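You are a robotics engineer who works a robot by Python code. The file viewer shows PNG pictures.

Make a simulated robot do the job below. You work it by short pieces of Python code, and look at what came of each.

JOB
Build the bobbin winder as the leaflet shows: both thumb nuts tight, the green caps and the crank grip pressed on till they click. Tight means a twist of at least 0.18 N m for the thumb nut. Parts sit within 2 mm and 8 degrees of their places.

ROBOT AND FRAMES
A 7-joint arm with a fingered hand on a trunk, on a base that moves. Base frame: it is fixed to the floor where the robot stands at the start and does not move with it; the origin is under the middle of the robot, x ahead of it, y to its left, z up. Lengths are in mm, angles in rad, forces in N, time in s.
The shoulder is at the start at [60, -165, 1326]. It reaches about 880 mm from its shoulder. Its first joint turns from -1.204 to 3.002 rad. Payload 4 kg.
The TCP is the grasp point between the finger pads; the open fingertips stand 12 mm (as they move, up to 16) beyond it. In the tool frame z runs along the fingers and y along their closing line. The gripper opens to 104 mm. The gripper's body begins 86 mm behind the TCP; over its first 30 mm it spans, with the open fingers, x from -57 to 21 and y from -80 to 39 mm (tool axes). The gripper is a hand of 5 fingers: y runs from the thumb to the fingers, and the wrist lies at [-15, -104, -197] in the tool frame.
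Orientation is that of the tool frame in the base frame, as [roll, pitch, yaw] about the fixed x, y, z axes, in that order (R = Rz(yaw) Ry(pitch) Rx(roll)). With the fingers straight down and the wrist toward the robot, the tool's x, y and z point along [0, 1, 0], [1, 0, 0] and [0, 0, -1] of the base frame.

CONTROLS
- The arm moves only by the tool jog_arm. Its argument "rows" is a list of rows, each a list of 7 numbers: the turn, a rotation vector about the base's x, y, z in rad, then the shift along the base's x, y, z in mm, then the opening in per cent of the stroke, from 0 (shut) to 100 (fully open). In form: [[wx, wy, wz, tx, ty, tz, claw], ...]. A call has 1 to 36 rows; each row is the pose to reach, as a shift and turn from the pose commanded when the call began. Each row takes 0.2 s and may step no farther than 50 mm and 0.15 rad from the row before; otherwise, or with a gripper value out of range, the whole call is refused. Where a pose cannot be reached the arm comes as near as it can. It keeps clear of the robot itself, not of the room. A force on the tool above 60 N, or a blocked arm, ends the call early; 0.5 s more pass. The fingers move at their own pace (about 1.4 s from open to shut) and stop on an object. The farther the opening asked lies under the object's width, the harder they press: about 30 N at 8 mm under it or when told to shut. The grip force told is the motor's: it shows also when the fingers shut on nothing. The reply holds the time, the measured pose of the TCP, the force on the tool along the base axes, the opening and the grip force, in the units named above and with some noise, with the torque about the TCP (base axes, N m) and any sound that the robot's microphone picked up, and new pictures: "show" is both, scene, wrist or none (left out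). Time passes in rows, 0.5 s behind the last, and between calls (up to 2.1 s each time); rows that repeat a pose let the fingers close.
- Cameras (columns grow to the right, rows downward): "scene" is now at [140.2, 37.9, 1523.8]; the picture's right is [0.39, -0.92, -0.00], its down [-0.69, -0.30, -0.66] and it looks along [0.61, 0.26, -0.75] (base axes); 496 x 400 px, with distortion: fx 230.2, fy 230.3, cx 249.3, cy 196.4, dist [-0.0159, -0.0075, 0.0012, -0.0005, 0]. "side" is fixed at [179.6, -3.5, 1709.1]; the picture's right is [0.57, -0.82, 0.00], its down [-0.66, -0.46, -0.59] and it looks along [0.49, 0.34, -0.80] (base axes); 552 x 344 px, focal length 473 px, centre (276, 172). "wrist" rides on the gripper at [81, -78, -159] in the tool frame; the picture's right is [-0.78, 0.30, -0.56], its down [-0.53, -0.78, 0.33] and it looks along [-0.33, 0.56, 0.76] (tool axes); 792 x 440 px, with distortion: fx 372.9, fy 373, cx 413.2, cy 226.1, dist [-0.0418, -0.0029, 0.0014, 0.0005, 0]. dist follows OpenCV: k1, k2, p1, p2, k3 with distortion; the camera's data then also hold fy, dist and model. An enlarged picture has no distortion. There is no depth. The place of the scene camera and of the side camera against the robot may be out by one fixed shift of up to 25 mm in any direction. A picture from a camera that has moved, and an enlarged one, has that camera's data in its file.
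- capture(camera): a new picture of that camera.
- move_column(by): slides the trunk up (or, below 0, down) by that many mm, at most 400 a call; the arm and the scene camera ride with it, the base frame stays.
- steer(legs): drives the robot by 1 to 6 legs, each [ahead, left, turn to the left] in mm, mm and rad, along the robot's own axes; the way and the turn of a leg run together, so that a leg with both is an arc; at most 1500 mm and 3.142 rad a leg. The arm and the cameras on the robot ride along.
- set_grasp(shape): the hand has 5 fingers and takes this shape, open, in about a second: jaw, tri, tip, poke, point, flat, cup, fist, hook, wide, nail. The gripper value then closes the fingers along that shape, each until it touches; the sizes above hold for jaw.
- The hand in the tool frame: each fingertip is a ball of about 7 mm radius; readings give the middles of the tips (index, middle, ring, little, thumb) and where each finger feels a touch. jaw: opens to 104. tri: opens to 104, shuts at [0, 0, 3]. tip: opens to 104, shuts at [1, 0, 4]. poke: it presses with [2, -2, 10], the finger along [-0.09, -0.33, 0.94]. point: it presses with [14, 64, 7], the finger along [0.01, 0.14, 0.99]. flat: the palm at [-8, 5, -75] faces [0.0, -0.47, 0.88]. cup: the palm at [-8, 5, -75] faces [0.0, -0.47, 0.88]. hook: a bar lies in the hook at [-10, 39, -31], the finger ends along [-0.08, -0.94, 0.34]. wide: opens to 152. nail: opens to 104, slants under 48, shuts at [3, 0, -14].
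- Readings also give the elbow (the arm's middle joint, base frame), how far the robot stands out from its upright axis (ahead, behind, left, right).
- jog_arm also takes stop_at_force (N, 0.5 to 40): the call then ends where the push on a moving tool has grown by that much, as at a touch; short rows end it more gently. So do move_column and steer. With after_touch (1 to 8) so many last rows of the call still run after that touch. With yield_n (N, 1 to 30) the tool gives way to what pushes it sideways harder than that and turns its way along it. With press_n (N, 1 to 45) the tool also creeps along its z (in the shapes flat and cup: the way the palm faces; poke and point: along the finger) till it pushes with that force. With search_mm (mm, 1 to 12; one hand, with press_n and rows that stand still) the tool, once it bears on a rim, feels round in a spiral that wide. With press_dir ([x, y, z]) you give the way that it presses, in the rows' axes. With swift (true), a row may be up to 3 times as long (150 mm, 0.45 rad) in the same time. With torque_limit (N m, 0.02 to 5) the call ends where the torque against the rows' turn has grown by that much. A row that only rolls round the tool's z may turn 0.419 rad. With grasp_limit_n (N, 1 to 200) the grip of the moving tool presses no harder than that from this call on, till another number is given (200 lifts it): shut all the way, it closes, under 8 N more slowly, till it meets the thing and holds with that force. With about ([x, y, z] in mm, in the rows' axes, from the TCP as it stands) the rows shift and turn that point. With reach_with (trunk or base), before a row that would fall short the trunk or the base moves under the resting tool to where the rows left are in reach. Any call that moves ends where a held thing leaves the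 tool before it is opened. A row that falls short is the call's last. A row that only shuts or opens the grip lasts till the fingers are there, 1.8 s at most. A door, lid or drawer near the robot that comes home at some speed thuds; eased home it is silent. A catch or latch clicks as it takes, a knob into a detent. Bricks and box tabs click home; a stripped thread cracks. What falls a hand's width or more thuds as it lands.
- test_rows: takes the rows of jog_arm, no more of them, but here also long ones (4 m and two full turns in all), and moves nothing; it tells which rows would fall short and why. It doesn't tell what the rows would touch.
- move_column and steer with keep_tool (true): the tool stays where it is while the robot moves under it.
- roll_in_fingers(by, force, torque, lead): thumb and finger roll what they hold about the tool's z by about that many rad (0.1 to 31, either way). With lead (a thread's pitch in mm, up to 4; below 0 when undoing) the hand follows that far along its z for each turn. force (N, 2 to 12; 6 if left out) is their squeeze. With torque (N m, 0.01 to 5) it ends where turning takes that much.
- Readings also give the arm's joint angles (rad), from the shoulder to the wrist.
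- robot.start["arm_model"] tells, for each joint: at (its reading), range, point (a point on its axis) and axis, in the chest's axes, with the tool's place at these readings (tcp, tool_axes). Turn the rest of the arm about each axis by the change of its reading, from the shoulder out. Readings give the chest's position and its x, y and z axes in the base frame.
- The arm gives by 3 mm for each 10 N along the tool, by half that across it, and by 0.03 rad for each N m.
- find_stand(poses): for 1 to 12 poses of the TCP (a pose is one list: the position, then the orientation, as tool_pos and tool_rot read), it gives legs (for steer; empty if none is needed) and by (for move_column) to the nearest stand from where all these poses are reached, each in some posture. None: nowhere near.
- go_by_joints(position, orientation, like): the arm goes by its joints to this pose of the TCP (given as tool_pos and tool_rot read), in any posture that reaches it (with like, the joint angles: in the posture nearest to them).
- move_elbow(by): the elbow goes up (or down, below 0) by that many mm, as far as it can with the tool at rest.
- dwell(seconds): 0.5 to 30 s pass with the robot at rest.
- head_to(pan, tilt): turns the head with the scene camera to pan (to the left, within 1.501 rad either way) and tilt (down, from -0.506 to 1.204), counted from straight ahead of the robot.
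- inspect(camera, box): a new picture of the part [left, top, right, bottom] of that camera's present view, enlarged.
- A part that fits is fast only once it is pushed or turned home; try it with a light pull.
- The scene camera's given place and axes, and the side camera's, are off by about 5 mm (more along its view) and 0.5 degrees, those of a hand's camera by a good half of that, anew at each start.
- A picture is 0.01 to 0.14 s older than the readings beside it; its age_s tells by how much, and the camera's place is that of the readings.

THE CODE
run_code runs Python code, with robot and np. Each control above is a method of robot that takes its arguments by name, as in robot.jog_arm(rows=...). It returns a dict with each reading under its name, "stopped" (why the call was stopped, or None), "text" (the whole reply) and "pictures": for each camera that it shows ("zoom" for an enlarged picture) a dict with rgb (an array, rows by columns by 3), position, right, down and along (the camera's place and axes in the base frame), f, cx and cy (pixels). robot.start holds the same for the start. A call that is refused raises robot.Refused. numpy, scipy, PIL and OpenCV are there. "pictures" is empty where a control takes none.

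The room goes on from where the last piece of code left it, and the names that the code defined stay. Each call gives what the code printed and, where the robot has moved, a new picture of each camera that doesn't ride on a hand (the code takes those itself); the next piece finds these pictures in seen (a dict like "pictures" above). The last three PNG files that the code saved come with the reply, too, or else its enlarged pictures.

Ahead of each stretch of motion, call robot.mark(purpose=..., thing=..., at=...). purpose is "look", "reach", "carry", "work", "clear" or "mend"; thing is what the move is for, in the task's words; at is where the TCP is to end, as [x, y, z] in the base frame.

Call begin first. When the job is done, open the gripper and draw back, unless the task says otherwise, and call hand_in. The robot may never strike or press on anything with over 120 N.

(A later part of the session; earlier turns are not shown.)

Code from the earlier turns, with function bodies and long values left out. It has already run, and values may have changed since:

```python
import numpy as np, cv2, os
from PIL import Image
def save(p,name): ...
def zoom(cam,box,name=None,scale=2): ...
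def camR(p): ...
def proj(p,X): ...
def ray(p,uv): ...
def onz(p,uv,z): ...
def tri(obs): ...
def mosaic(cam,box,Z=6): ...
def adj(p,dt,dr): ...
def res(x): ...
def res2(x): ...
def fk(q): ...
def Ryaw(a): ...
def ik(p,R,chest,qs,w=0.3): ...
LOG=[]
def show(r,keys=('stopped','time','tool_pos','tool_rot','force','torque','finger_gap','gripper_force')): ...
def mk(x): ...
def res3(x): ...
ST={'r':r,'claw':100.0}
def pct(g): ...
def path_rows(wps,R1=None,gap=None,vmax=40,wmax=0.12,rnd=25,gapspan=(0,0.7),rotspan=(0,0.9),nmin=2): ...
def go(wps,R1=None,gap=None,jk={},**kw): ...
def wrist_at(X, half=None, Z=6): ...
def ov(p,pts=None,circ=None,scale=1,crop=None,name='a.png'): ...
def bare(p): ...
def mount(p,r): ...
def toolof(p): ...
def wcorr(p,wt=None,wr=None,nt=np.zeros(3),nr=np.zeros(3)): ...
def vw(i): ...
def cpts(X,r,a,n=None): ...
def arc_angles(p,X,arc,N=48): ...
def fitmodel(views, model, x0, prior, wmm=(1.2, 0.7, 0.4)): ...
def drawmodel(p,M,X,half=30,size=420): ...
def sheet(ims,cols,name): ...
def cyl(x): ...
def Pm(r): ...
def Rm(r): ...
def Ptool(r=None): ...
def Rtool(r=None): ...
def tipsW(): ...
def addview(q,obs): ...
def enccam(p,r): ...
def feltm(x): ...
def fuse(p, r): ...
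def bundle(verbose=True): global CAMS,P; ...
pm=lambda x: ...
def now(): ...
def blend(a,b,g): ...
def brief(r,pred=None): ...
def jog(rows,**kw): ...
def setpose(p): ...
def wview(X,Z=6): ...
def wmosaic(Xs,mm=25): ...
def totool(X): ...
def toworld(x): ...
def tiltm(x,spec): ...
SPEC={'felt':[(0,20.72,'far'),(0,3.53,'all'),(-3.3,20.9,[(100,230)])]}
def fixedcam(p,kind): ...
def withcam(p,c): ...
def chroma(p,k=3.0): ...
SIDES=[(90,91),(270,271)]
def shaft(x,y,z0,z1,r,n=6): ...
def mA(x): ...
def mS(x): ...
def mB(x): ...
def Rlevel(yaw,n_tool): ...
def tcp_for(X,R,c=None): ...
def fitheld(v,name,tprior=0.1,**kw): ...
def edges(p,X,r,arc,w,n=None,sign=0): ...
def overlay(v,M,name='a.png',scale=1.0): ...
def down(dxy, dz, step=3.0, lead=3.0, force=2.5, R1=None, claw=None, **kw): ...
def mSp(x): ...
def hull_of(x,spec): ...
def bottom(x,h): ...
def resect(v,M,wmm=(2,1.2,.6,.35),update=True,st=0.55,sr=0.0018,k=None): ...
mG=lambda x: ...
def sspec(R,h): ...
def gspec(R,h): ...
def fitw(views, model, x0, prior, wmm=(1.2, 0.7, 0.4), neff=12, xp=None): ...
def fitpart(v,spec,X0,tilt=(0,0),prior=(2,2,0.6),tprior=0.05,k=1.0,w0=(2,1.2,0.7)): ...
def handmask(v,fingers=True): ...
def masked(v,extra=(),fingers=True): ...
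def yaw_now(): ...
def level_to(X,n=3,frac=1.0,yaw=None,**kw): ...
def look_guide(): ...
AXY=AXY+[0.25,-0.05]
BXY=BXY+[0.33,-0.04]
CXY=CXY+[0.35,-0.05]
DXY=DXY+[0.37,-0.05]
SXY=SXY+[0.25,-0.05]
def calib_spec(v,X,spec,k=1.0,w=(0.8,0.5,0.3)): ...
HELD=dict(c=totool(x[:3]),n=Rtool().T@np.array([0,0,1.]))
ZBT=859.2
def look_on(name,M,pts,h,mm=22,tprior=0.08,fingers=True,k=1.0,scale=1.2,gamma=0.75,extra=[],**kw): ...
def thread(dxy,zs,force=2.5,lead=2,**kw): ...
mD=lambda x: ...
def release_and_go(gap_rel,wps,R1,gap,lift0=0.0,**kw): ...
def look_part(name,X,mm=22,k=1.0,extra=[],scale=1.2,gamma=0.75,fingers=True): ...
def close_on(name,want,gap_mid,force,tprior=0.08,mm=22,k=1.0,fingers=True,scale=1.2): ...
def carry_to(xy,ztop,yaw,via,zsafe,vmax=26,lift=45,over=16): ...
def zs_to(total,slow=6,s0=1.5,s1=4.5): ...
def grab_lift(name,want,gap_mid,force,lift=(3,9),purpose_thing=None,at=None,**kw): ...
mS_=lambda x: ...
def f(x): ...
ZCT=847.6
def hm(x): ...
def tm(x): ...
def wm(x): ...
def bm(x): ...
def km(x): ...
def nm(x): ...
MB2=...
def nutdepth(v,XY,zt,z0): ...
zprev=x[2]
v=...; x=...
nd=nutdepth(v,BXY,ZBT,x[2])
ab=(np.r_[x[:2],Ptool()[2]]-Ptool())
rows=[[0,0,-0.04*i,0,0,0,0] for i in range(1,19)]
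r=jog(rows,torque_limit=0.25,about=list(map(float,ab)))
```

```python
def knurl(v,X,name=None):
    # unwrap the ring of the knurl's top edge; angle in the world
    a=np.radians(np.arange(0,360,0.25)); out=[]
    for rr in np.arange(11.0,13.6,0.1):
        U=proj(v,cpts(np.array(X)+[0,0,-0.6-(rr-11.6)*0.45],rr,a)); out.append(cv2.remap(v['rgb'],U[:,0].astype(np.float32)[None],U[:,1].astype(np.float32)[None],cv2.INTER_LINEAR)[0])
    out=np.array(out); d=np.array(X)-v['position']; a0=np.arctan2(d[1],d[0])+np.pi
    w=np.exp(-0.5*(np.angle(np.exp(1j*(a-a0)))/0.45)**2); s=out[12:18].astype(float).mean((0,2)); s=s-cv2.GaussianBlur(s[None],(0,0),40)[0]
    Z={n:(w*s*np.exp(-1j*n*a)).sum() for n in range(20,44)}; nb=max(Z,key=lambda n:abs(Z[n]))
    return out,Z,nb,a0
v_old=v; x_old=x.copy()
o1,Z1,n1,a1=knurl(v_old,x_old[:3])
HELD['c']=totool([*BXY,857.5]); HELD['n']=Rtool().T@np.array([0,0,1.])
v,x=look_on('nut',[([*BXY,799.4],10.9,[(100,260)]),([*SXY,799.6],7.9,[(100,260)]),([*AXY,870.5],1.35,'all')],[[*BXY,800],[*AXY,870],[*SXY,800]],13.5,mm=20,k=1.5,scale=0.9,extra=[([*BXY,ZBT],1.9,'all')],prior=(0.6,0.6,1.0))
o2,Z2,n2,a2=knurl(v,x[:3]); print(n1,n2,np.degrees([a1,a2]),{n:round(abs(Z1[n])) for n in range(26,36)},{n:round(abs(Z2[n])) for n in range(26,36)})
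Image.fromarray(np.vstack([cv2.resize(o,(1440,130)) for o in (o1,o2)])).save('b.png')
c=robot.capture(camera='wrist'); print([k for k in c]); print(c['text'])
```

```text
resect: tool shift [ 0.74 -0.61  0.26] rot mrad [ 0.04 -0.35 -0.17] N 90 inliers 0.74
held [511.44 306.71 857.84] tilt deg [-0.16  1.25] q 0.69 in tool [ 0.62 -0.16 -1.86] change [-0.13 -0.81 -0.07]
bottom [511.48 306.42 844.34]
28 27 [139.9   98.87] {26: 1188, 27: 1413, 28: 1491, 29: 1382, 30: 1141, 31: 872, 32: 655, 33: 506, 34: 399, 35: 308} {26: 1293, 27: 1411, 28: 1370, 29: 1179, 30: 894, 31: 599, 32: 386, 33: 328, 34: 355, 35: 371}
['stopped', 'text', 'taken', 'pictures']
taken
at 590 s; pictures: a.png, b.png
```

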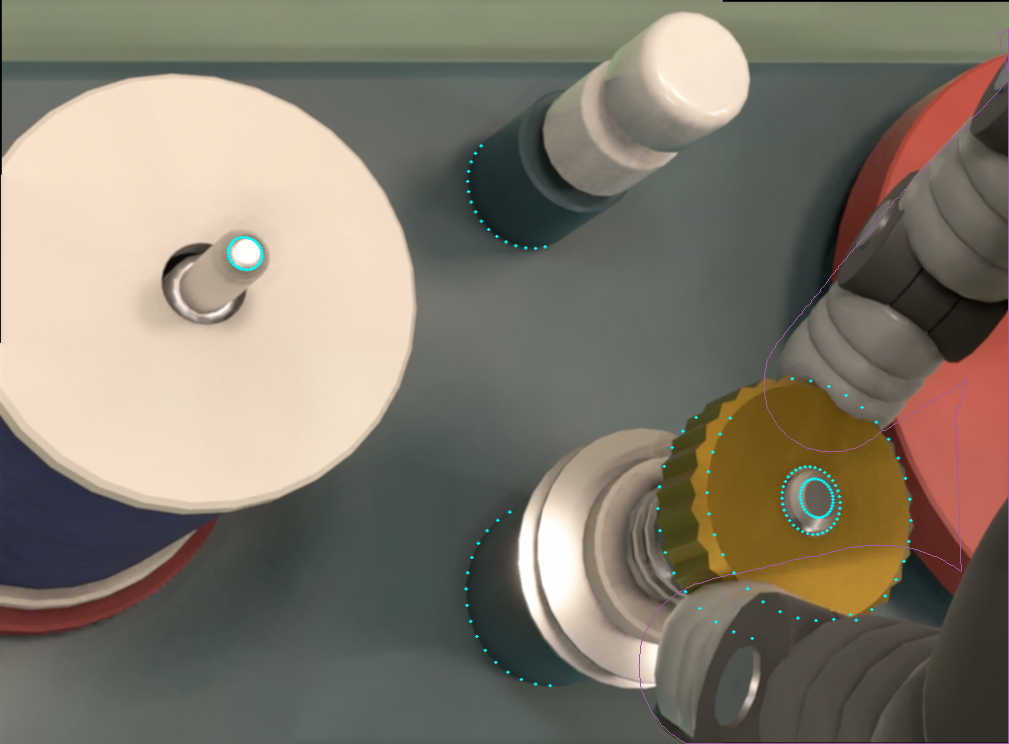

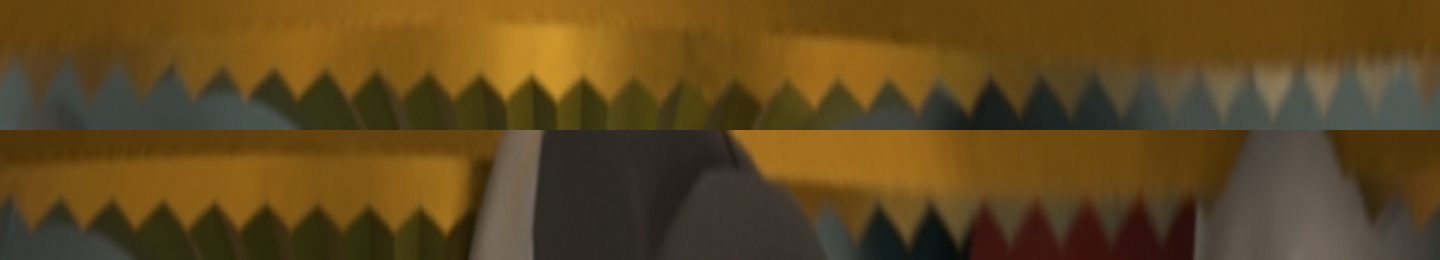

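```python
def phase(v,X):
    o,Z,n,a0=knurl(v,X); return -np.degrees(np.angle(Z[28]))/28
ph0=phase(v,x[:3]); y0=yaw_now()
ab=(np.r_[x[:2],Ptool()[2]]-Ptool())
r=jog([[0,0,-0.028*i,0,0,0,0] for i in range(1,5)],torque_limit=0.10,about=list(map(float,ab)))
MB3=[([*BXY,799.4],10.9,[(100,260)]),([*SXY,799.6],7.9,[(100,260)]),([*AXY,870.5],1.35,'all')]
HELD['c']=totool([*BXY,857.5]); HELD['n']=Rtool().T@np.array([0,0,1.])
v,x=look_on('nut',MB3,[[*BXY,800],[*AXY,870],[*SXY,800]],13.5,mm=20,k=1.5,scale=0.6,prior=(0.6,0.6,1.0))
ph1=phase(v,x[:3]); print('hand turned',yaw_now()-y0,'nut turned (mod 12.86)',(ph1-ph0+3)%-12.857-3+0, (ph1-ph0)%-12.857)
```

```text
t=590.8 P=[511.41 307.61 856.36] dev=None yaw=-42.28 tilt=[-0.74  0.42] F=[0.4, 0.4, 0.0] T=[0.0, -0.03, 0.22] gap=16.4 gf=26.4 tips=[0.1, 15.5, 3.9],[-2.0, -17.2, 3.6] q=[-0.22  0.17 -0.7   2.1  -0.65 -1.7   1.32] cz=1327.9
   >> touch: [[-0.9, 12.2, 3.3], -, -, -, [-0.3, -11.6, 3.3]]
resect: tool shift [ 0.32 -0.45  0.04] rot mrad [-0.44  1.28 -0.42] N 86 inliers 0.81
held [511.43 306.69 857.77] tilt deg [0.3  1.52] q 0.74 in tool [-0.56  0.07 -1.37] change [-0.09 -0.36 -0.22]
bottom [511.36 306.33 844.27]
hand turned -6.397744247100988 nut turned (mod 12.86) -15.61072697295968 -2.753726972959681
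at 591 s; pictures: scene, side, a.png
```

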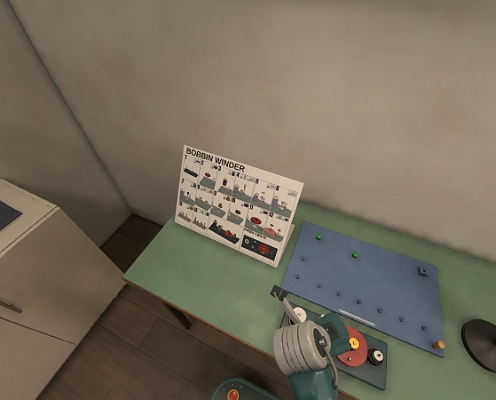

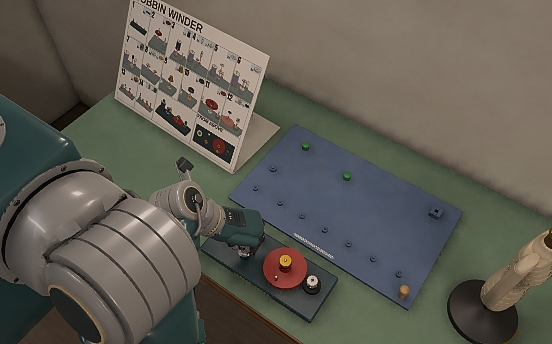

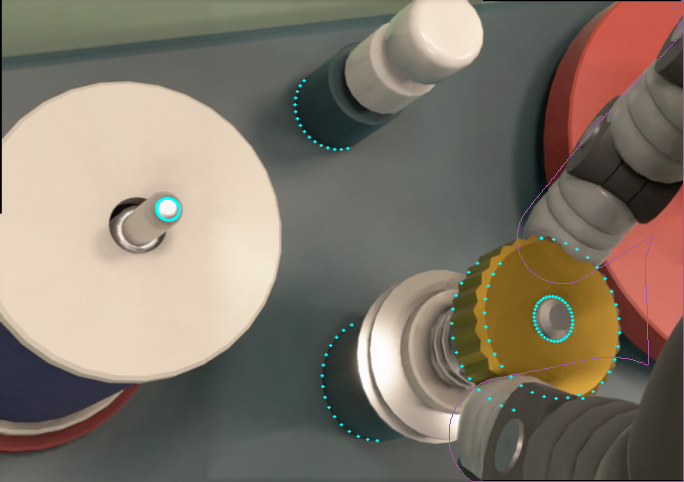

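```python
ph0=ph1; y0=yaw_now(); ab=(np.r_[x[:2],Ptool()[2]]-Ptool())
r=jog([[0,0,-0.028*i,0,0,0,0] for i in range(1,9)],torque_limit=0.07,about=list(map(float,ab)))
HELD['c']=totool([*BXY,857.5]); HELD['n']=Rtool().T@np.array([0,0,1.])
v,x=look_on('nut',MB3,[[*BXY,800],[*AXY,870],[*SXY,800]],13.5,mm=20,k=1.5,scale=0.6,prior=(0.6,0.6,1.0))
ph1=phase(v,x[:3]); print('hand turned',yaw_now()-y0,'nut turned (mod 12.86)',(ph1-ph0)%-12.857)
```

```text
t=594.7 P=[511.51 306.38 856.72] dev=None yaw=-54.40 tilt=[-0.84  0.89] F=[-0.9, -0.5, 0.3] T=[0.01, -0.01, 0.26] gap=16.3 gf=25.7 tips=[0.1, 15.5, 3.9],[0.1, -17.6, 3.2] q=[-0.22  0.07 -0.65  2.05 -0.73 -1.78  1.42] cz=1327.9
   >> touch: [[-1.2, 11.5, 4.7], -, -, -, [1.8, -12.6, 3.0]]
   >> stopped in row 8: the torque grew by the amount asked; the commanded pose is now the measured one
resect: tool shift [-0.38 -0.01 -0.3 ] rot mrad [ 0.01  1.05 -0.38] N 88 inliers 0.81
held [511.41 306.95 858.17] tilt deg [0.11 1.01] q 0.68 in tool [ 0.56 -0.34 -1.74] change [ 0.29  0.18 -0.97]
bottom [511.38 306.71 844.67]
hand turned -12.11864524137409 nut turned (mod 12.86) -1.8846745457850282
at 595 s; pictures: scene, side, a.png
```

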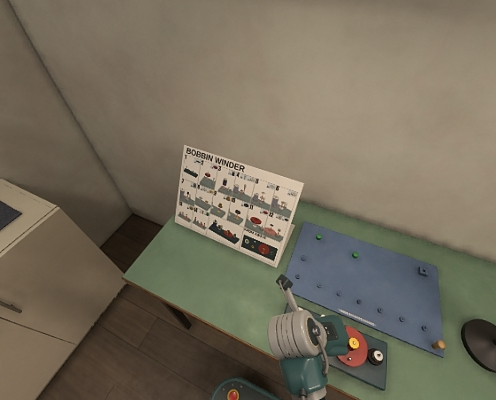

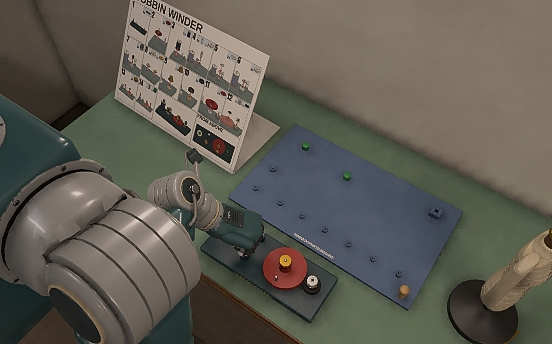

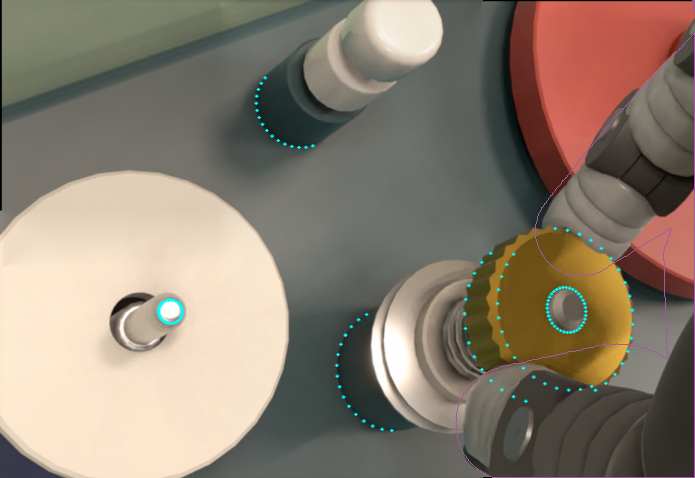

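```python
robot.mark(purpose='clear',thing='thumb nut on B',at=[511.3,306.5,882])
r=jog([[0,0,0,0,0,0,pct(33)],[0,0,0,0,0,1,pct(34)]])
R1=Ryaw(25); T=np.array([*CXY,847.1])-R1@np.array([0.3,-0.3,-0.7]); p=Ptool()
robot.mark(purpose='reach',thing='thumb nut on C',at=list(map(float,T)))
r=go([p+[0,0,28],T+[0,0,34],T],R1,gap=35,vmax=24,wmax=0.135,rnd=18,rotspan=(0.08,0.92))
HELD['c']=totool([*CXY,847.1]); HELD['n']=Rtool().T@np.array([0,0,1.])
MCn=[([*CXY,829.8],13.0,[(110,250)]),([*SXY,799.6],7.9,[(100,260)]),([*BXY,ZBT],1.9,'all')]
v,x=look_on('nut',MCn,[[*CXY,820],[*BXY,859],[*SXY,800]],13.5,mm=20,k=1.5,scale=0.8,extra=[([*CXY,847.6],1.9,'all')],prior=(0.6,0.6,1.0))
nd=nutdepth(v,CXY,ZCT,x[2]); print(ST['r']['fingertips'])
```

```text
t=596.4 P=[511.11 306.3  856.96] dev=[-0.02 -0.14 -0.94] yaw=-54.63 tilt=[-0.83  0.87] F=[0.5, 0.5, 0.2] T=[-0.01, 0.0, -0.03] gap=33.4 gf=0.2 tips=[-0.4, 22.9, 3.9],[-0.9, -24.5, 3.2] q=[-0.22  0.06 -0.65  2.05 -0.73 -1.79  1.43] cz=1327.9
t=600.3 P=[531.91 219.25 846.51] dev=[0.13 0.9  0.22] yaw=24.93 tilt=[0.02 0.03] F=[-0.2, -0.3, -0.1] T=[0.01, 0.01, 0.01] gap=33.4 gf=0.1 tips=[-0.4, 22.9, 3.9],[-0.9, -24.5, 3.2] q=[-0.17  0.94 -0.63  2.16  0.24 -0.82  0.59] cz=1329.8
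resect: tool shift [-0.08  0.21 -0.29] rot mrad [-0.66 -0.69  0.97] N 86 inliers 0.71
held [531.43 218.92 847.45] tilt deg [ 0.42 -0.08] q 0.69 in tool [-0.33 -0.59 -1.22] change [-0.25 -0.04 -0.63]
bottom [531.33 218.94 833.95]
nut top - stud top -1.44 [532.25 218.62 846.16   2.04] 0.66
[[-0.4, 22.9, 3.9], [-7.0, -4.2, -47.4], [-24.8, -6.3, -54.7], [-36.7, -7.7, -61.6], [-0.9, -24.5, 3.2]]
at 600 s; pictures: scene, side, a.png, b.png
```

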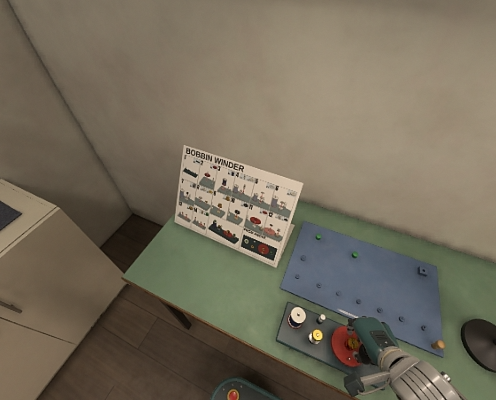

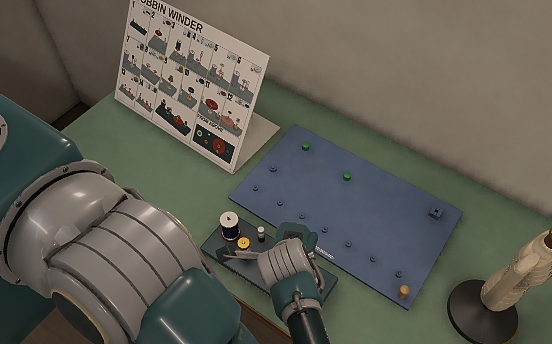

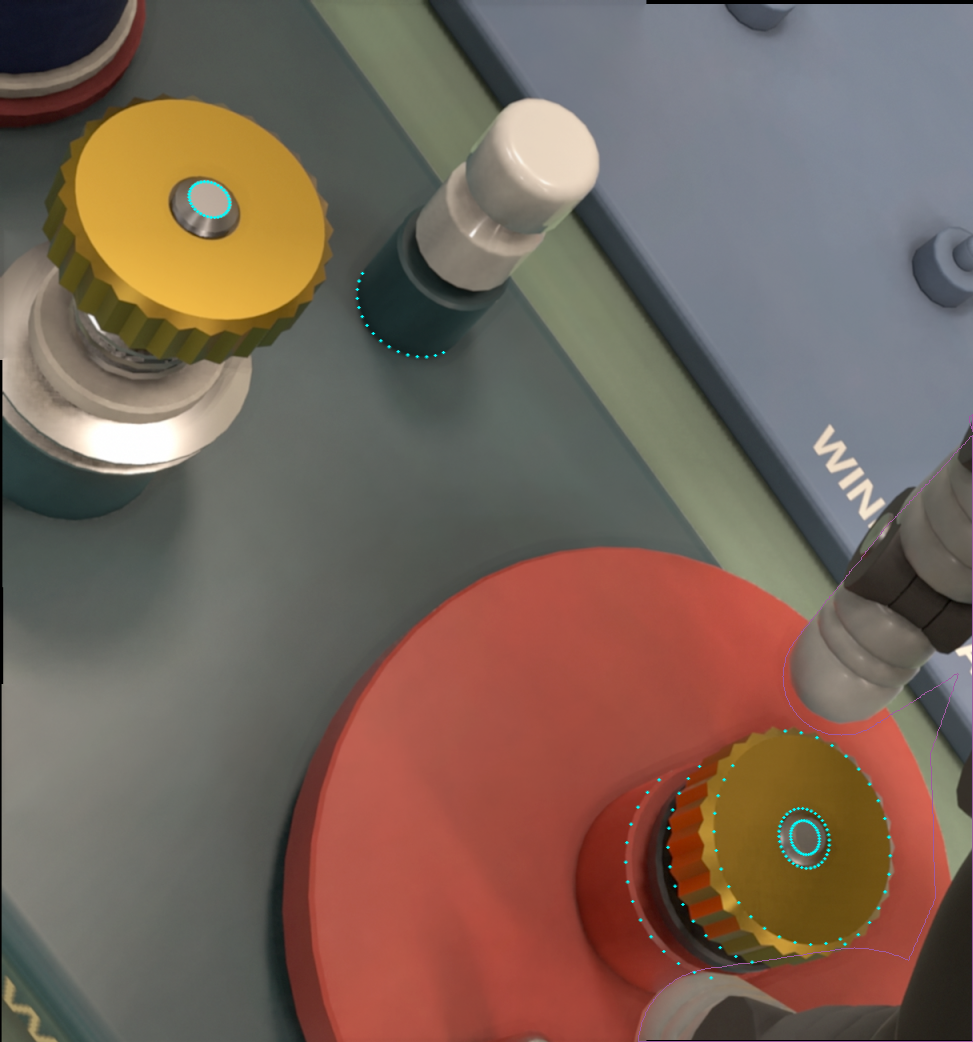

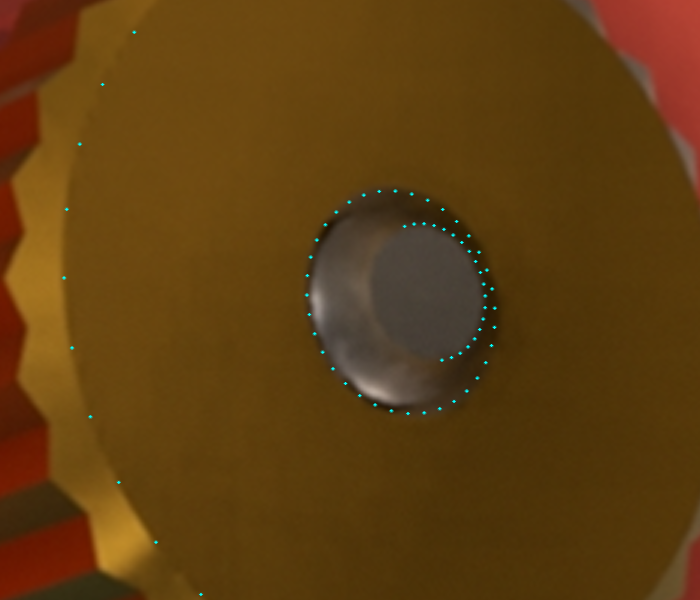

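```python
ph0=phase(v,x[:3]); y0=yaw_now()
robot.mark(purpose='work',thing='screw the thumb nut on C tight',at=list(map(float,Ptool())))
d=Rtool()@(HELD['c']-np.array([0,-0.7,-1.0])); 
r=jog([[0,0,0,0,0,0,0]],grasp_limit_n=26)
ab=(np.r_[CXY,Ptool()[2]]-Ptool()); print('about',ab)
r=jog([[0,0,-0.04*i,0,0,0,0] for i in range(1,31)],torque_limit=0.26,about=list(map(float,ab)))
HELD['c']=totool([*CXY,847.1]); HELD['n']=Rtool().T@np.array([0,0,1.])
v,x=look_on('nut',MCn,[[*CXY,820],[*BXY,859],[*SXY,800]],13.5,mm=20,k=1.5,scale=0.6,extra=[([*CXY,847.6],1.9,'all')],prior=(0.6,0.6,1.0))
ph1=phase(v,x[:3]); print('hand turned',yaw_now()-y0,'nut turned (mod 12.86)',(ph1-ph0)%-12.857)
```

```text
t=601.4 P=[531.74 219.53 846.18] dev=[-0.18  0.13 -0.08] yaw=24.92 tilt=[0.01 0.02] F=[-0.3, -0.4, -1.1] T=[0.02, -0.04, 0.0] gap=18.8 gf=26.4 tips=[0.3, 16.1, 4.8],[0.2, -16.4, 2.0] q=[-0.17  0.94 -0.63  2.16  0.23 -0.82  0.59] cz=1329.8
   >> mean force: [0.09, 0.18, -0.15]
   >> touch: [[-0.6, 12.2, 3.9], -, -, -, [-0.1, -12.1, 2.7]]
about [-0.29 -0.58  0.  ]
t=604.5 P=[531.39 221.56 845.92] dev=None yaw=7.85 tilt=[0.27 0.43] F=[0.0, 0.9, 0.0] T=[0.04, -0.01, 0.31] gap=15.7 gf=26.1 tips=[1.8, 15.8, 4.1],[-2.6, -16.3, 2.5] q=[-0.28  0.78 -0.54  2.19  0.01 -1.    0.8 ] cz=1329.8
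   >> touch: [[0.0, 12.1, 3.8], -, -, -, [-1.7, -12.6, 3.0]]
   >> stopped in row 9: the torque grew by the amount asked; the commanded pose is now the measured one
resect: tool shift [-0.07 -1.12 -0.05] rot mrad [-0.94 -0.2   1.23] N 84 inliers 0.69
held [531.81 218.73 846.69] tilt deg [0.37 0.33] q 0.68 in tool [-1.75  0.25 -0.82] change [0.84 0.54 0.37]
bottom [531.72 218.66 833.19]
hand turned -17.070170328808615 nut turned (mod 12.86) -1.739558130627349
at 604 s; pictures: scene, side, a.png
```

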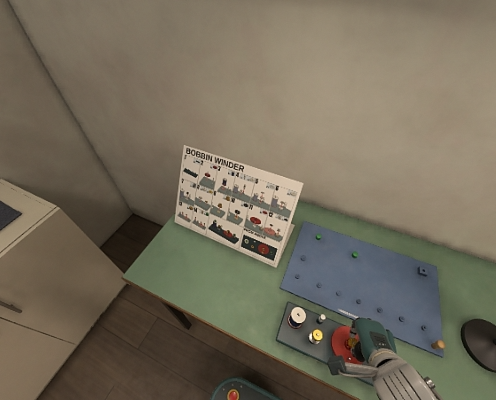

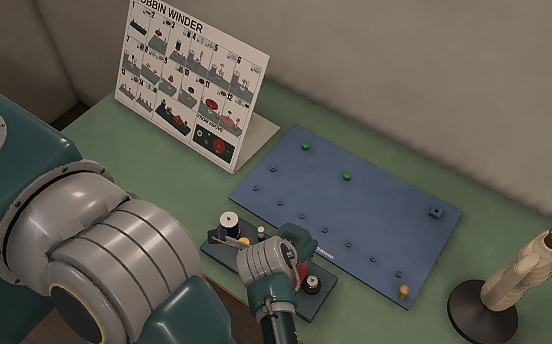

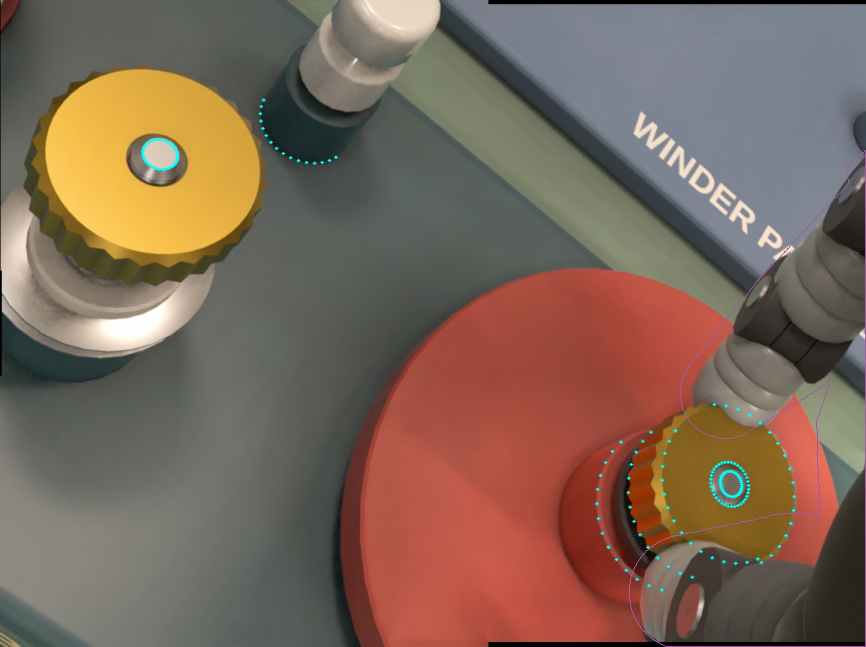

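```python
print([ (l['time'],k,l[k]) for l in LOG for k in l if 'sound' in k.lower() or 'hear' in k.lower()])
robot.mark(purpose='clear',thing='thumb nut on C',at=[531.3,220,872])
r=jog([[0,0,0,0,-0.6,0,pct(33)],[0,0,0,0,-1,1,pct(34)]])
C2=np.array([814.9,233.3,804.1]); R1=Ryaw(0); T=C2-R1@np.array([-0.4,1.0,-1.0]); p=Ptool()
robot.mark(purpose='reach',thing='green cap for D',at=list(map(float,T)))
r=go([p+[0,0,30],[670,226,878],T+[0,0,36]],R1,vmax=38,rnd=20,rotspan=(0.15,0.9))
r=robot.set_grasp(shape='tri'); ST['claw']=100.; brief(r,ST['pose'])
v=masked(wmosaic([C2+[0,0,-6]],20)); overlay(v,[(C2+[0,0,-1.5],8.7,'all'),(C2+[0,0,-13.5],8.7,'near')],'a.png',1.4)
```

```text
[]
t=606.1 P=[531.76 219.51 847.21] dev=[0.88 0.13 0.67] yaw=7.68 tilt=[0.26 0.36] F=[-0.3, 0.7, -0.5] T=[-0.01, 0.0, -0.01] gap=33.5 gf=0.0 tips=[0.6, 23.3, 4.4],[-1.1, -24.6, 3.2] q=[-0.28  0.78 -0.53  2.19  0.01 -1.01  0.8 ] cz=1329.8
t=609.2 P=[813.45 233.51 838.44] dev=[-0.91 -0.38 -1.33] yaw=-0.06 tilt=[-0.16  0.01] F=[0.1, 0.6, 0.5] T=[-0.03, 0.01, 0.01] gap=33.3 gf=0.1 tips=[0.6, 23.3, 4.4],[-1.1, -24.6, 3.2] q=[ 0.49  0.38 -0.61  1.33  0.25 -1.    0.54] cz=1328.2
t=610.1 P=[813.25 233.43 838.03] dev=[-0.4  -0.15 -0.81] yaw=-0.09 tilt=[-0.25  0.01] F=[0.3, 0.9, 0.2] T=[0.01, 0.05, 0.04] gap=93.5 gf=0.0 tips=[8.3, 57.5, 3.1],[0.0, -58.7, 2.2] q=[ 0.49  0.38 -0.61  1.33  0.25 -1.    0.54] cz=1328.2
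at 610 s; pictures: scene, side, a.png
```

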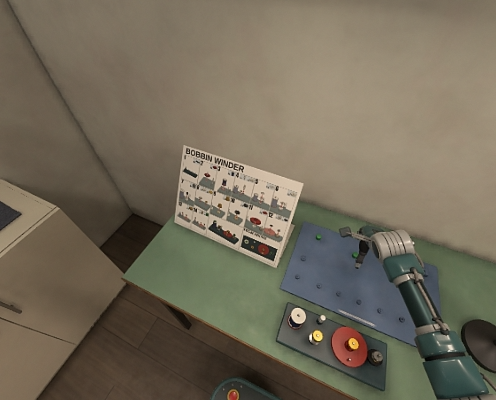

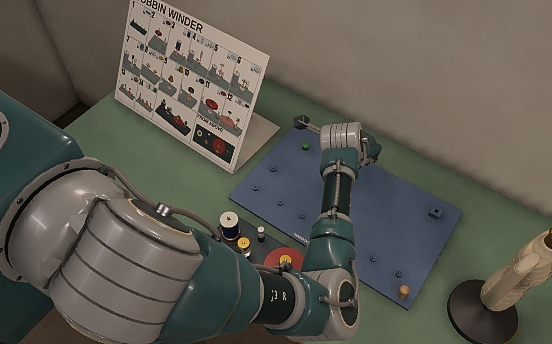

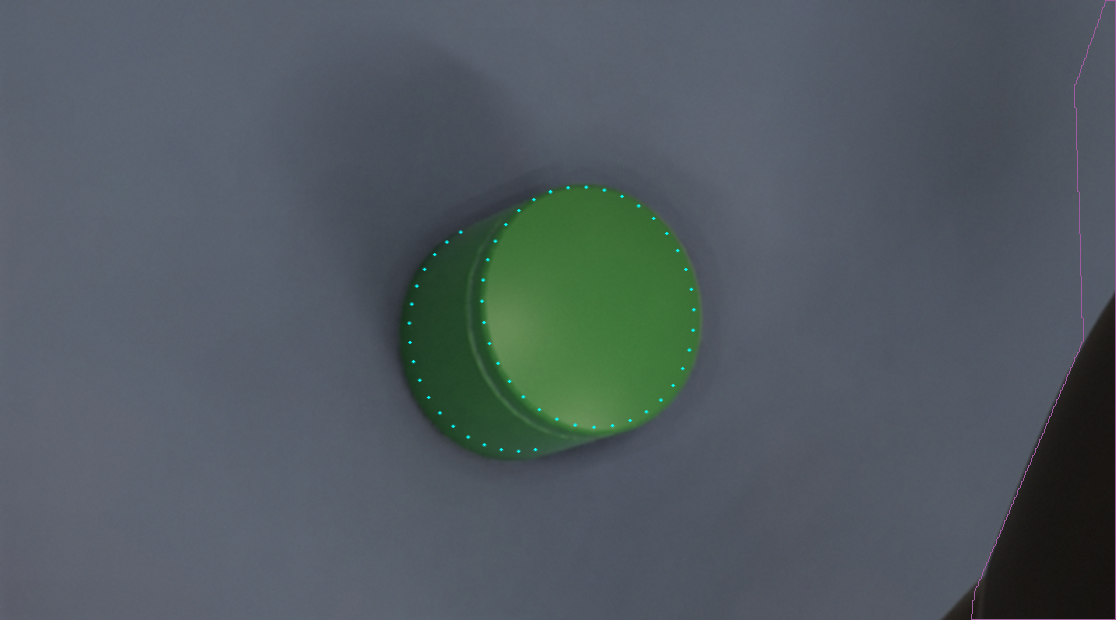

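```python
vc=chroma(v,2.5)
def cm(x): return [([x[0],x[1],790.9],x[2],[(100,260)]),([x[0],x[1],x[3]],x[2]-0.15,[(-85,85)])]+shaft(x[0],x[1],793,800,x[2],4)
xx,q=fitmodel([vc],cm,[814.8,233.3,9.1,803.3],[2,2,.5,1.5],wmm=(1.2,.7,.4)); print(xx,q); overlay(v,cm(xx),'b.png',1.2)
Rc=float(xx[2]); ztop=float(xx[3])+1.2; HC=ztop-790.5
SPEC['cap']=[(-1.2,Rc-0.15,[(-85,85)]),(790.9-ztop,Rc,[(100,260)])]+[(z-ztop,Rc,SIDES) for z in np.linspace(793,800,4)]
C2=np.array([xx[0],xx[1],ztop]); print(C2,HC)
T=C2-Ryaw(0)@np.array([-0.4,1.0,-0.3])
r=go([T],Ryaw(0),gap=28,vmax=8,gapspan=(0,0.5),nmin=7)
v,x=look_part('cap',C2,mm=24,k=2.5,gamma=0.7,fingers=False); print(ST['r']['fingertips'])
```

```text
[814.22 233.63   9.02 804.32] 0.9811320754716981
[814.22 233.63 805.52] 15.018942931654351
t=612.7 P=[813.22 234.81 805.34] dev=[0.   1.56 0.25] yaw=-0.03 tilt=[ 0.13 -0.03] F=[0.3, 0.1, 0.1] T=[0.0, -0.02, -0.02] gap=29.3 gf=0.0 tips=[8.9, 20.5, 4.3],[0.2, -21.0, 3.8] q=[ 0.48  0.34 -0.62  1.24  0.21 -0.9   0.55] cz=1328.2
part [813.74 233.11 805.25] 0.98 in tool [-1.7   0.52  0.09] tips mid [ 4.55 -0.25  4.05]
[[8.9, 20.5, 4.3], [-9.2, 19.2, 3.0], [-25.3, -7.2, -55.0], [-35.8, -7.7, -62.6], [0.2, -21.0, 3.8]]
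at 613 s; pictures: scene, side, b.png, a.png
```

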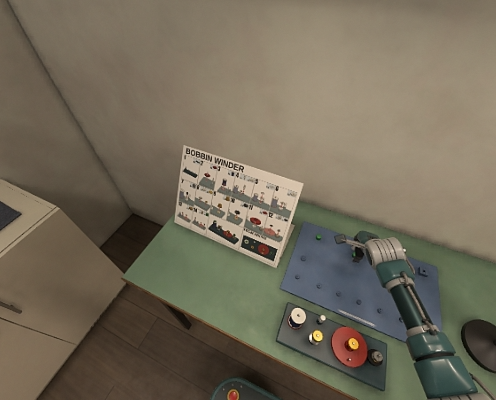

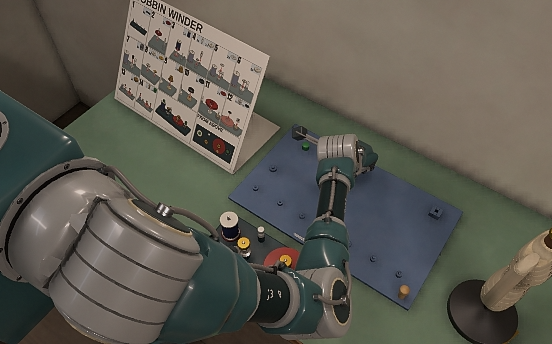

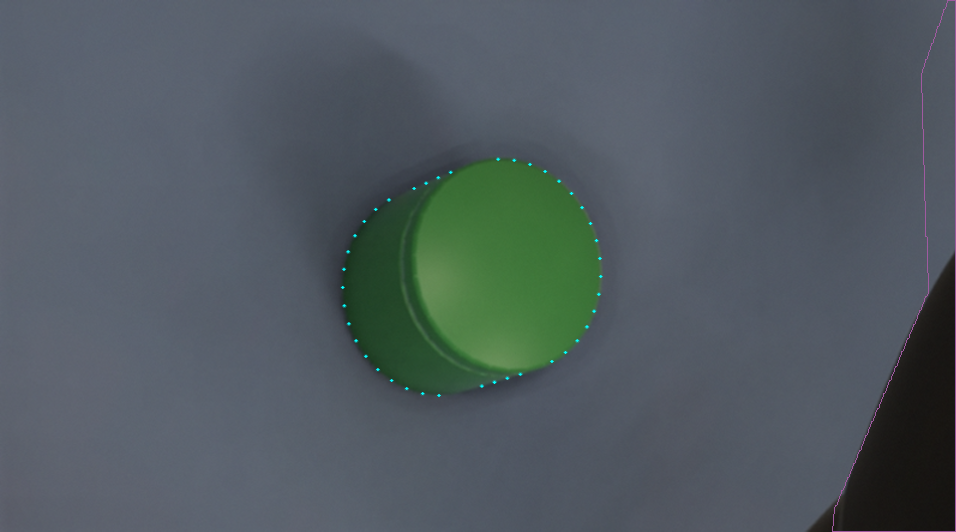

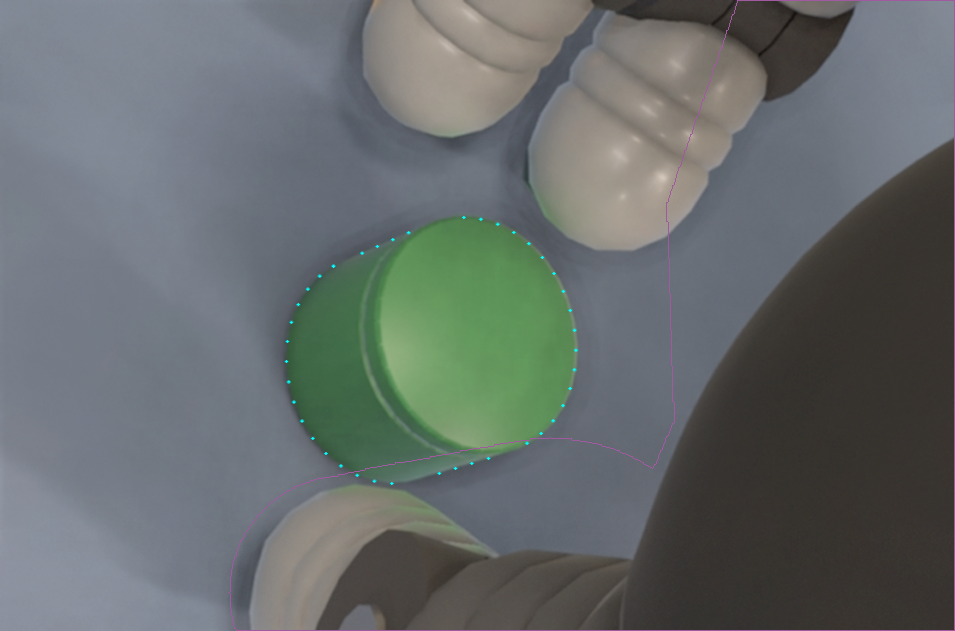

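```python
sp=calib_spec(v,x[:3],[(-1.2,8.87,[(120,240)])],k=2.5,w=(0.4,0.3))
SPEC['cap']=SPEC['cap'][:2]+sp+[(z,Rc,[(90,91)]) for z in (-6,-8,-10,-12)]
out=grab_lift('cap',[-0.4,0.6,-0.2],20,22,purpose_thing='green cap onto spindle D',at=[531,155,858],k=2.5,mm=24,fingers=False,scale=1.2)
```

```text
-1.2 8.87 -> 8.67 0.94
t=614.2 P=[813.11 233.74 805.36] dev=[-0.07  0.47  0.62] yaw=-0.10 tilt=[ 0.18 -0.09] F=[0.5, 0.2, 0.3] T=[-0.03, 0.02, 0.02] gap=14.1 gf=15.2 tips=[9.4, 11.5, 3.2],[1.4, -11.7, 1.9] q=[ 0.48  0.35 -0.62  1.24  0.21 -0.9   0.55] cz=1328.2
   >> touch: [[5.5, 9.1, 3.0], [-6.0, 7.2, 2.9], -, -, [1.1, -7.5, 1.6]]
held [814.96 233.58 804.76] tilt deg [ 2.86 -0.09] q 0.68 in tool [-0.16  1.85  0.61] change [0.47 1.21 0.49]
t=615.1 P=[813.34 233.2  814.67] dev=[ 0.46 -1.07  0.61] yaw=-0.12 tilt=[ 0.23 -0.08] F=[0.2, -0.3, -0.1] T=[-0.03, -0.01, -0.03] gap=11.4 gf=19.4 tips=[8.9, 10.5, 2.5],[1.6, -12.7, 2.2] q=[ 0.48  0.35 -0.61  1.26  0.22 -0.93  0.55] cz=1328.2
   >> touch: [[5.7, 8.0, 3.2], [-4.4, 7.6, 2.6], -, -, [0.5, -7.6, 2.0]]
held [814.27 233.7  814.47] tilt deg [ 2.27 -0.46] q 0.85 in tool [0.5  0.93 0.21] change [ 0.66 -0.92 -0.4 ]
bottom [814.11 233.74 810.47]
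at 615 s; pictures: scene, side, a.png
```

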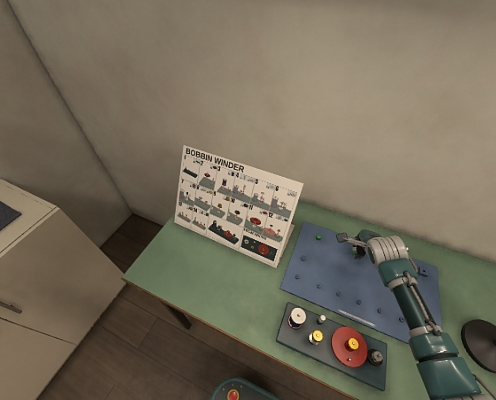

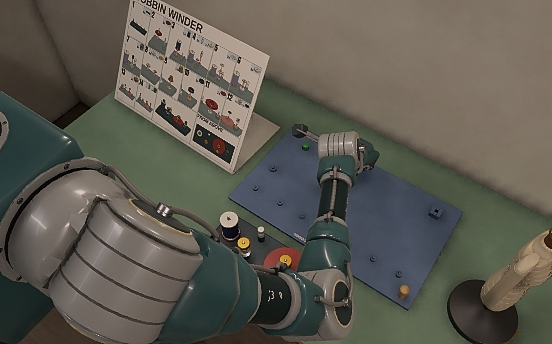

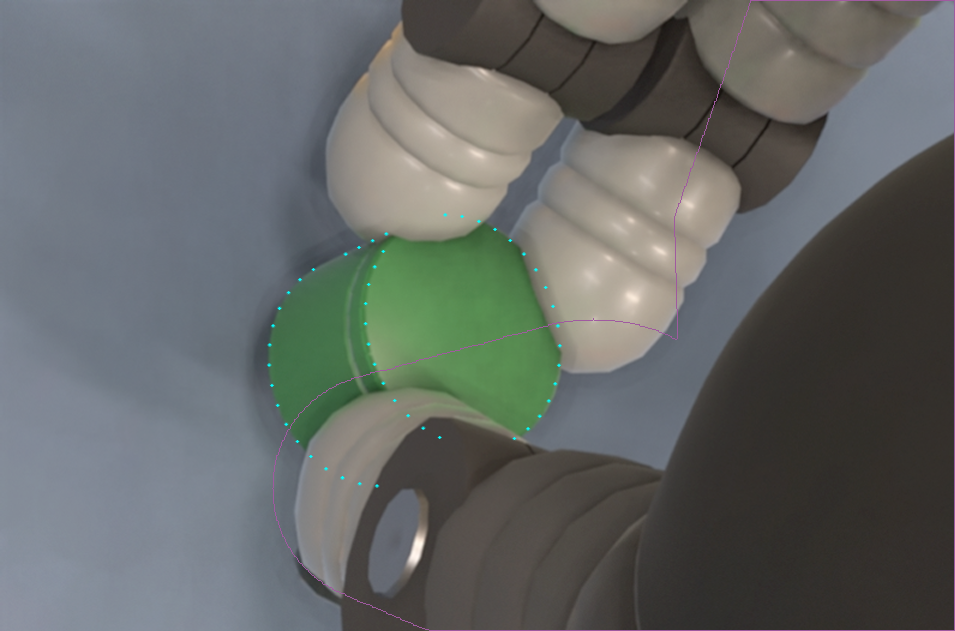

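```python
SPEC['cap']=[(-1.2,8.87,[(-85,-40)]),(-14.6,9.02,[(100,215)]),(-1.2,8.67,[(120,200)])]+[(z,9.02,[(90,91)]) for z in (-4,-6,-8,-10,-12)]
def look_cap(M,pts,scale=0.9,extra=[],name='cap',h=15,mm=20,k=2.5,tprior=0.08,**kw):
    v=wmosaic([toworld(HELD['c'])]+pts,mm)
    n=Rtool()@HELD['n']; x=np.r_[toworld(HELD['c']),n[:2]/n[2]]
    if M: v=resect(masked(v,[hull_of(x,SPEC[name])],fingers=False),M)
    v=dict(v); v['mask']=None; x=fitheld(v,name,tprior=tprior,k=k,**kw); print('bottom',bottom(x,h))
    vv=dict(v); vv['rgb']=np.clip(255*(v['rgb']/255.)**0.75,0,255).astype(np.uint8)
    overlay(vv,M+extra+tiltm(x,SPEC[name]),scale=scale); return v,x
v,x=look_cap([],[])
r=carry_to(DXY,865.4,-3,[660,190],874,vmax=28,lift=30,over=12)
MDc=[([*CXY,847.6],1.9,'all'),([*DXY,834.0],10.5,[(100,260)]),([*DXY,834.3],3.2,[(110,250)])]+shaft(*DXY,837,841,2.15,3)
v,x=look_cap(MDc,[[*DXY,825],[*CXY,847]])
```

```text
held [814.06 233.82 814.76] tilt deg [ 2.1  -0.52] q 0.92 in tool [ 0.62  0.72 -0.09] change [ 0.12 -0.21 -0.29]
bottom [813.51 233.96 799.77]
t=619.7 P=[530.71 154.18 865.22] dev=[-0.03 -0.39 -0.13] yaw=-2.86 tilt=[ 2.1  -0.78] F=[-0.1, -0.9, 0.1] T=[0.01, -0.01, -0.01] gap=10.0 gf=21.6 tips=[8.2, 12.9, 3.4],[1.3, -11.9, 1.7] q=[-0.43  0.85 -0.34  2.24 -0.01 -1.01  0.94] cz=1329.1
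   >> touch: [[6.3, 8.3, 4.2], [-4.4, 7.5, 5.6], -, -, [1.1, -8.1, 2.5]]
resect: tool shift [-0.27 -0.2  -0.34] rot mrad [-0.07  0.14  0.1 ] N 82 inliers 0.62
held [531.47 155.16 864.9 ] tilt deg [ 2.03 -0.49] q 0.92 in tool [1.23 0.97 0.01] change [0.61 0.25 0.1 ]
bottom [530.94 155.28 849.91]
at 620 s; pictures: scene, side, a.png
```

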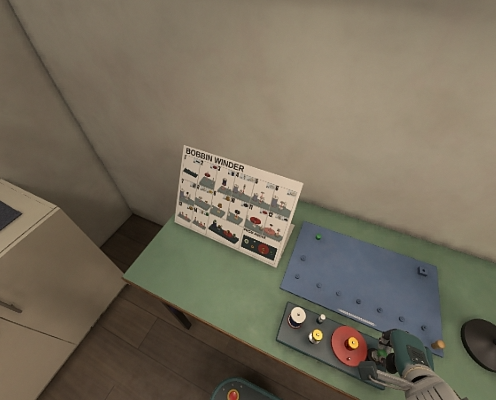

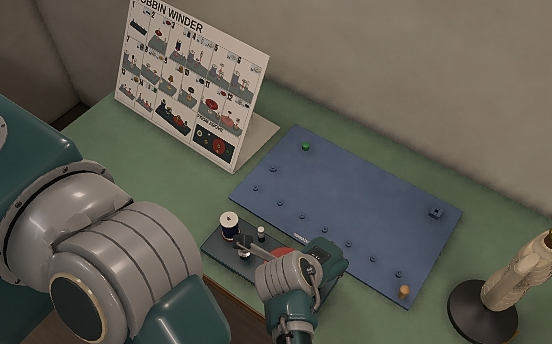

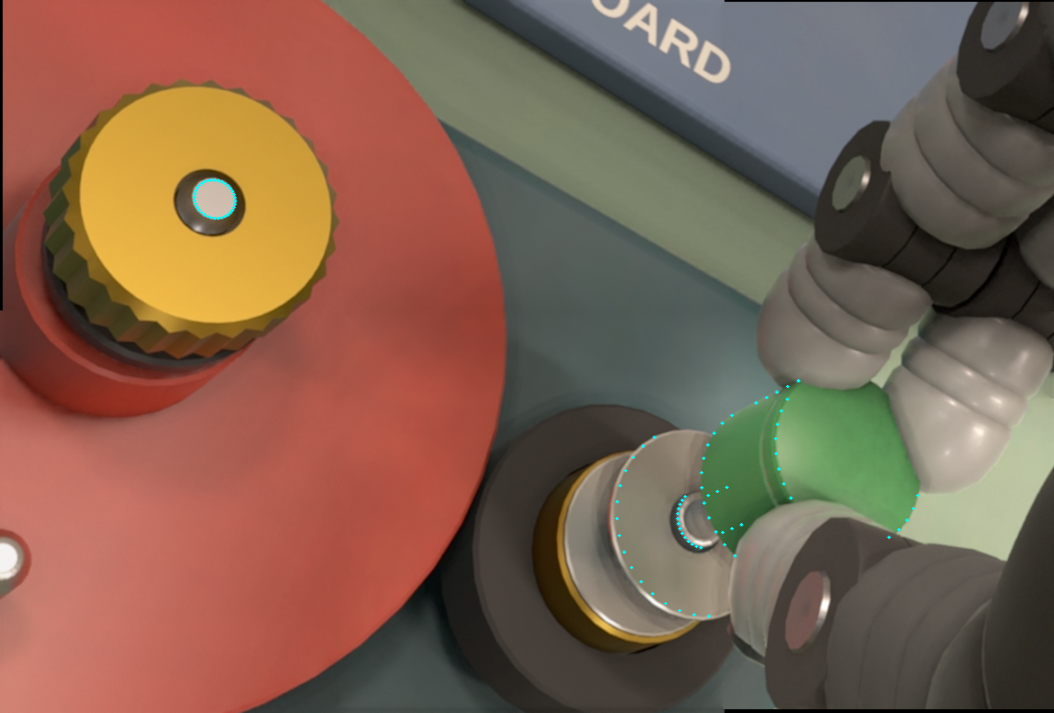

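```python
zs=[1,2.5,4,5.3,6.6,8,9.5,11,12.3,13.5,14.5]
r=thread([0.45,-0.3],zs,lead=2,force=4)
v,x=look_cap(MDc[:2],[[*DXY,825],[*CXY,847]])
```

```text
t=622.3 P=[531.43 153.87 850.73] dev=[1.08 0.38 0.68] yaw=-2.82 tilt=[ 2.07 -0.85] F=[0.3, -0.1, 0.7] T=[-0.03, -0.04, 0.01] gap=10.0 gf=21.7 tips=[8.2, 12.9, 3.4],[0.8, -12.5, 1.4] q=[-0.42  0.83 -0.35  2.2  -0.04 -0.97  0.94] cz=1329.1
   >> touch: [[6.6, 9.2, 4.0], [-5.4, 7.0, 5.6], -, -, [0.3, -8.5, 3.4]]
resect: tool shift [-0.13 -0.37  0.3 ] rot mrad [-0.96 -0.06  1.07] N 64 inliers 0.59
held [531.96 154.75 851.32] tilt deg [ 1.96 -0.47] q 1.0 in tool [ 1.28  0.61 -0.29] change [ 0.05 -0.36 -0.3 ]
bottom [531.44 154.87 836.33]
at 622 s; pictures: scene, side, a.png
```

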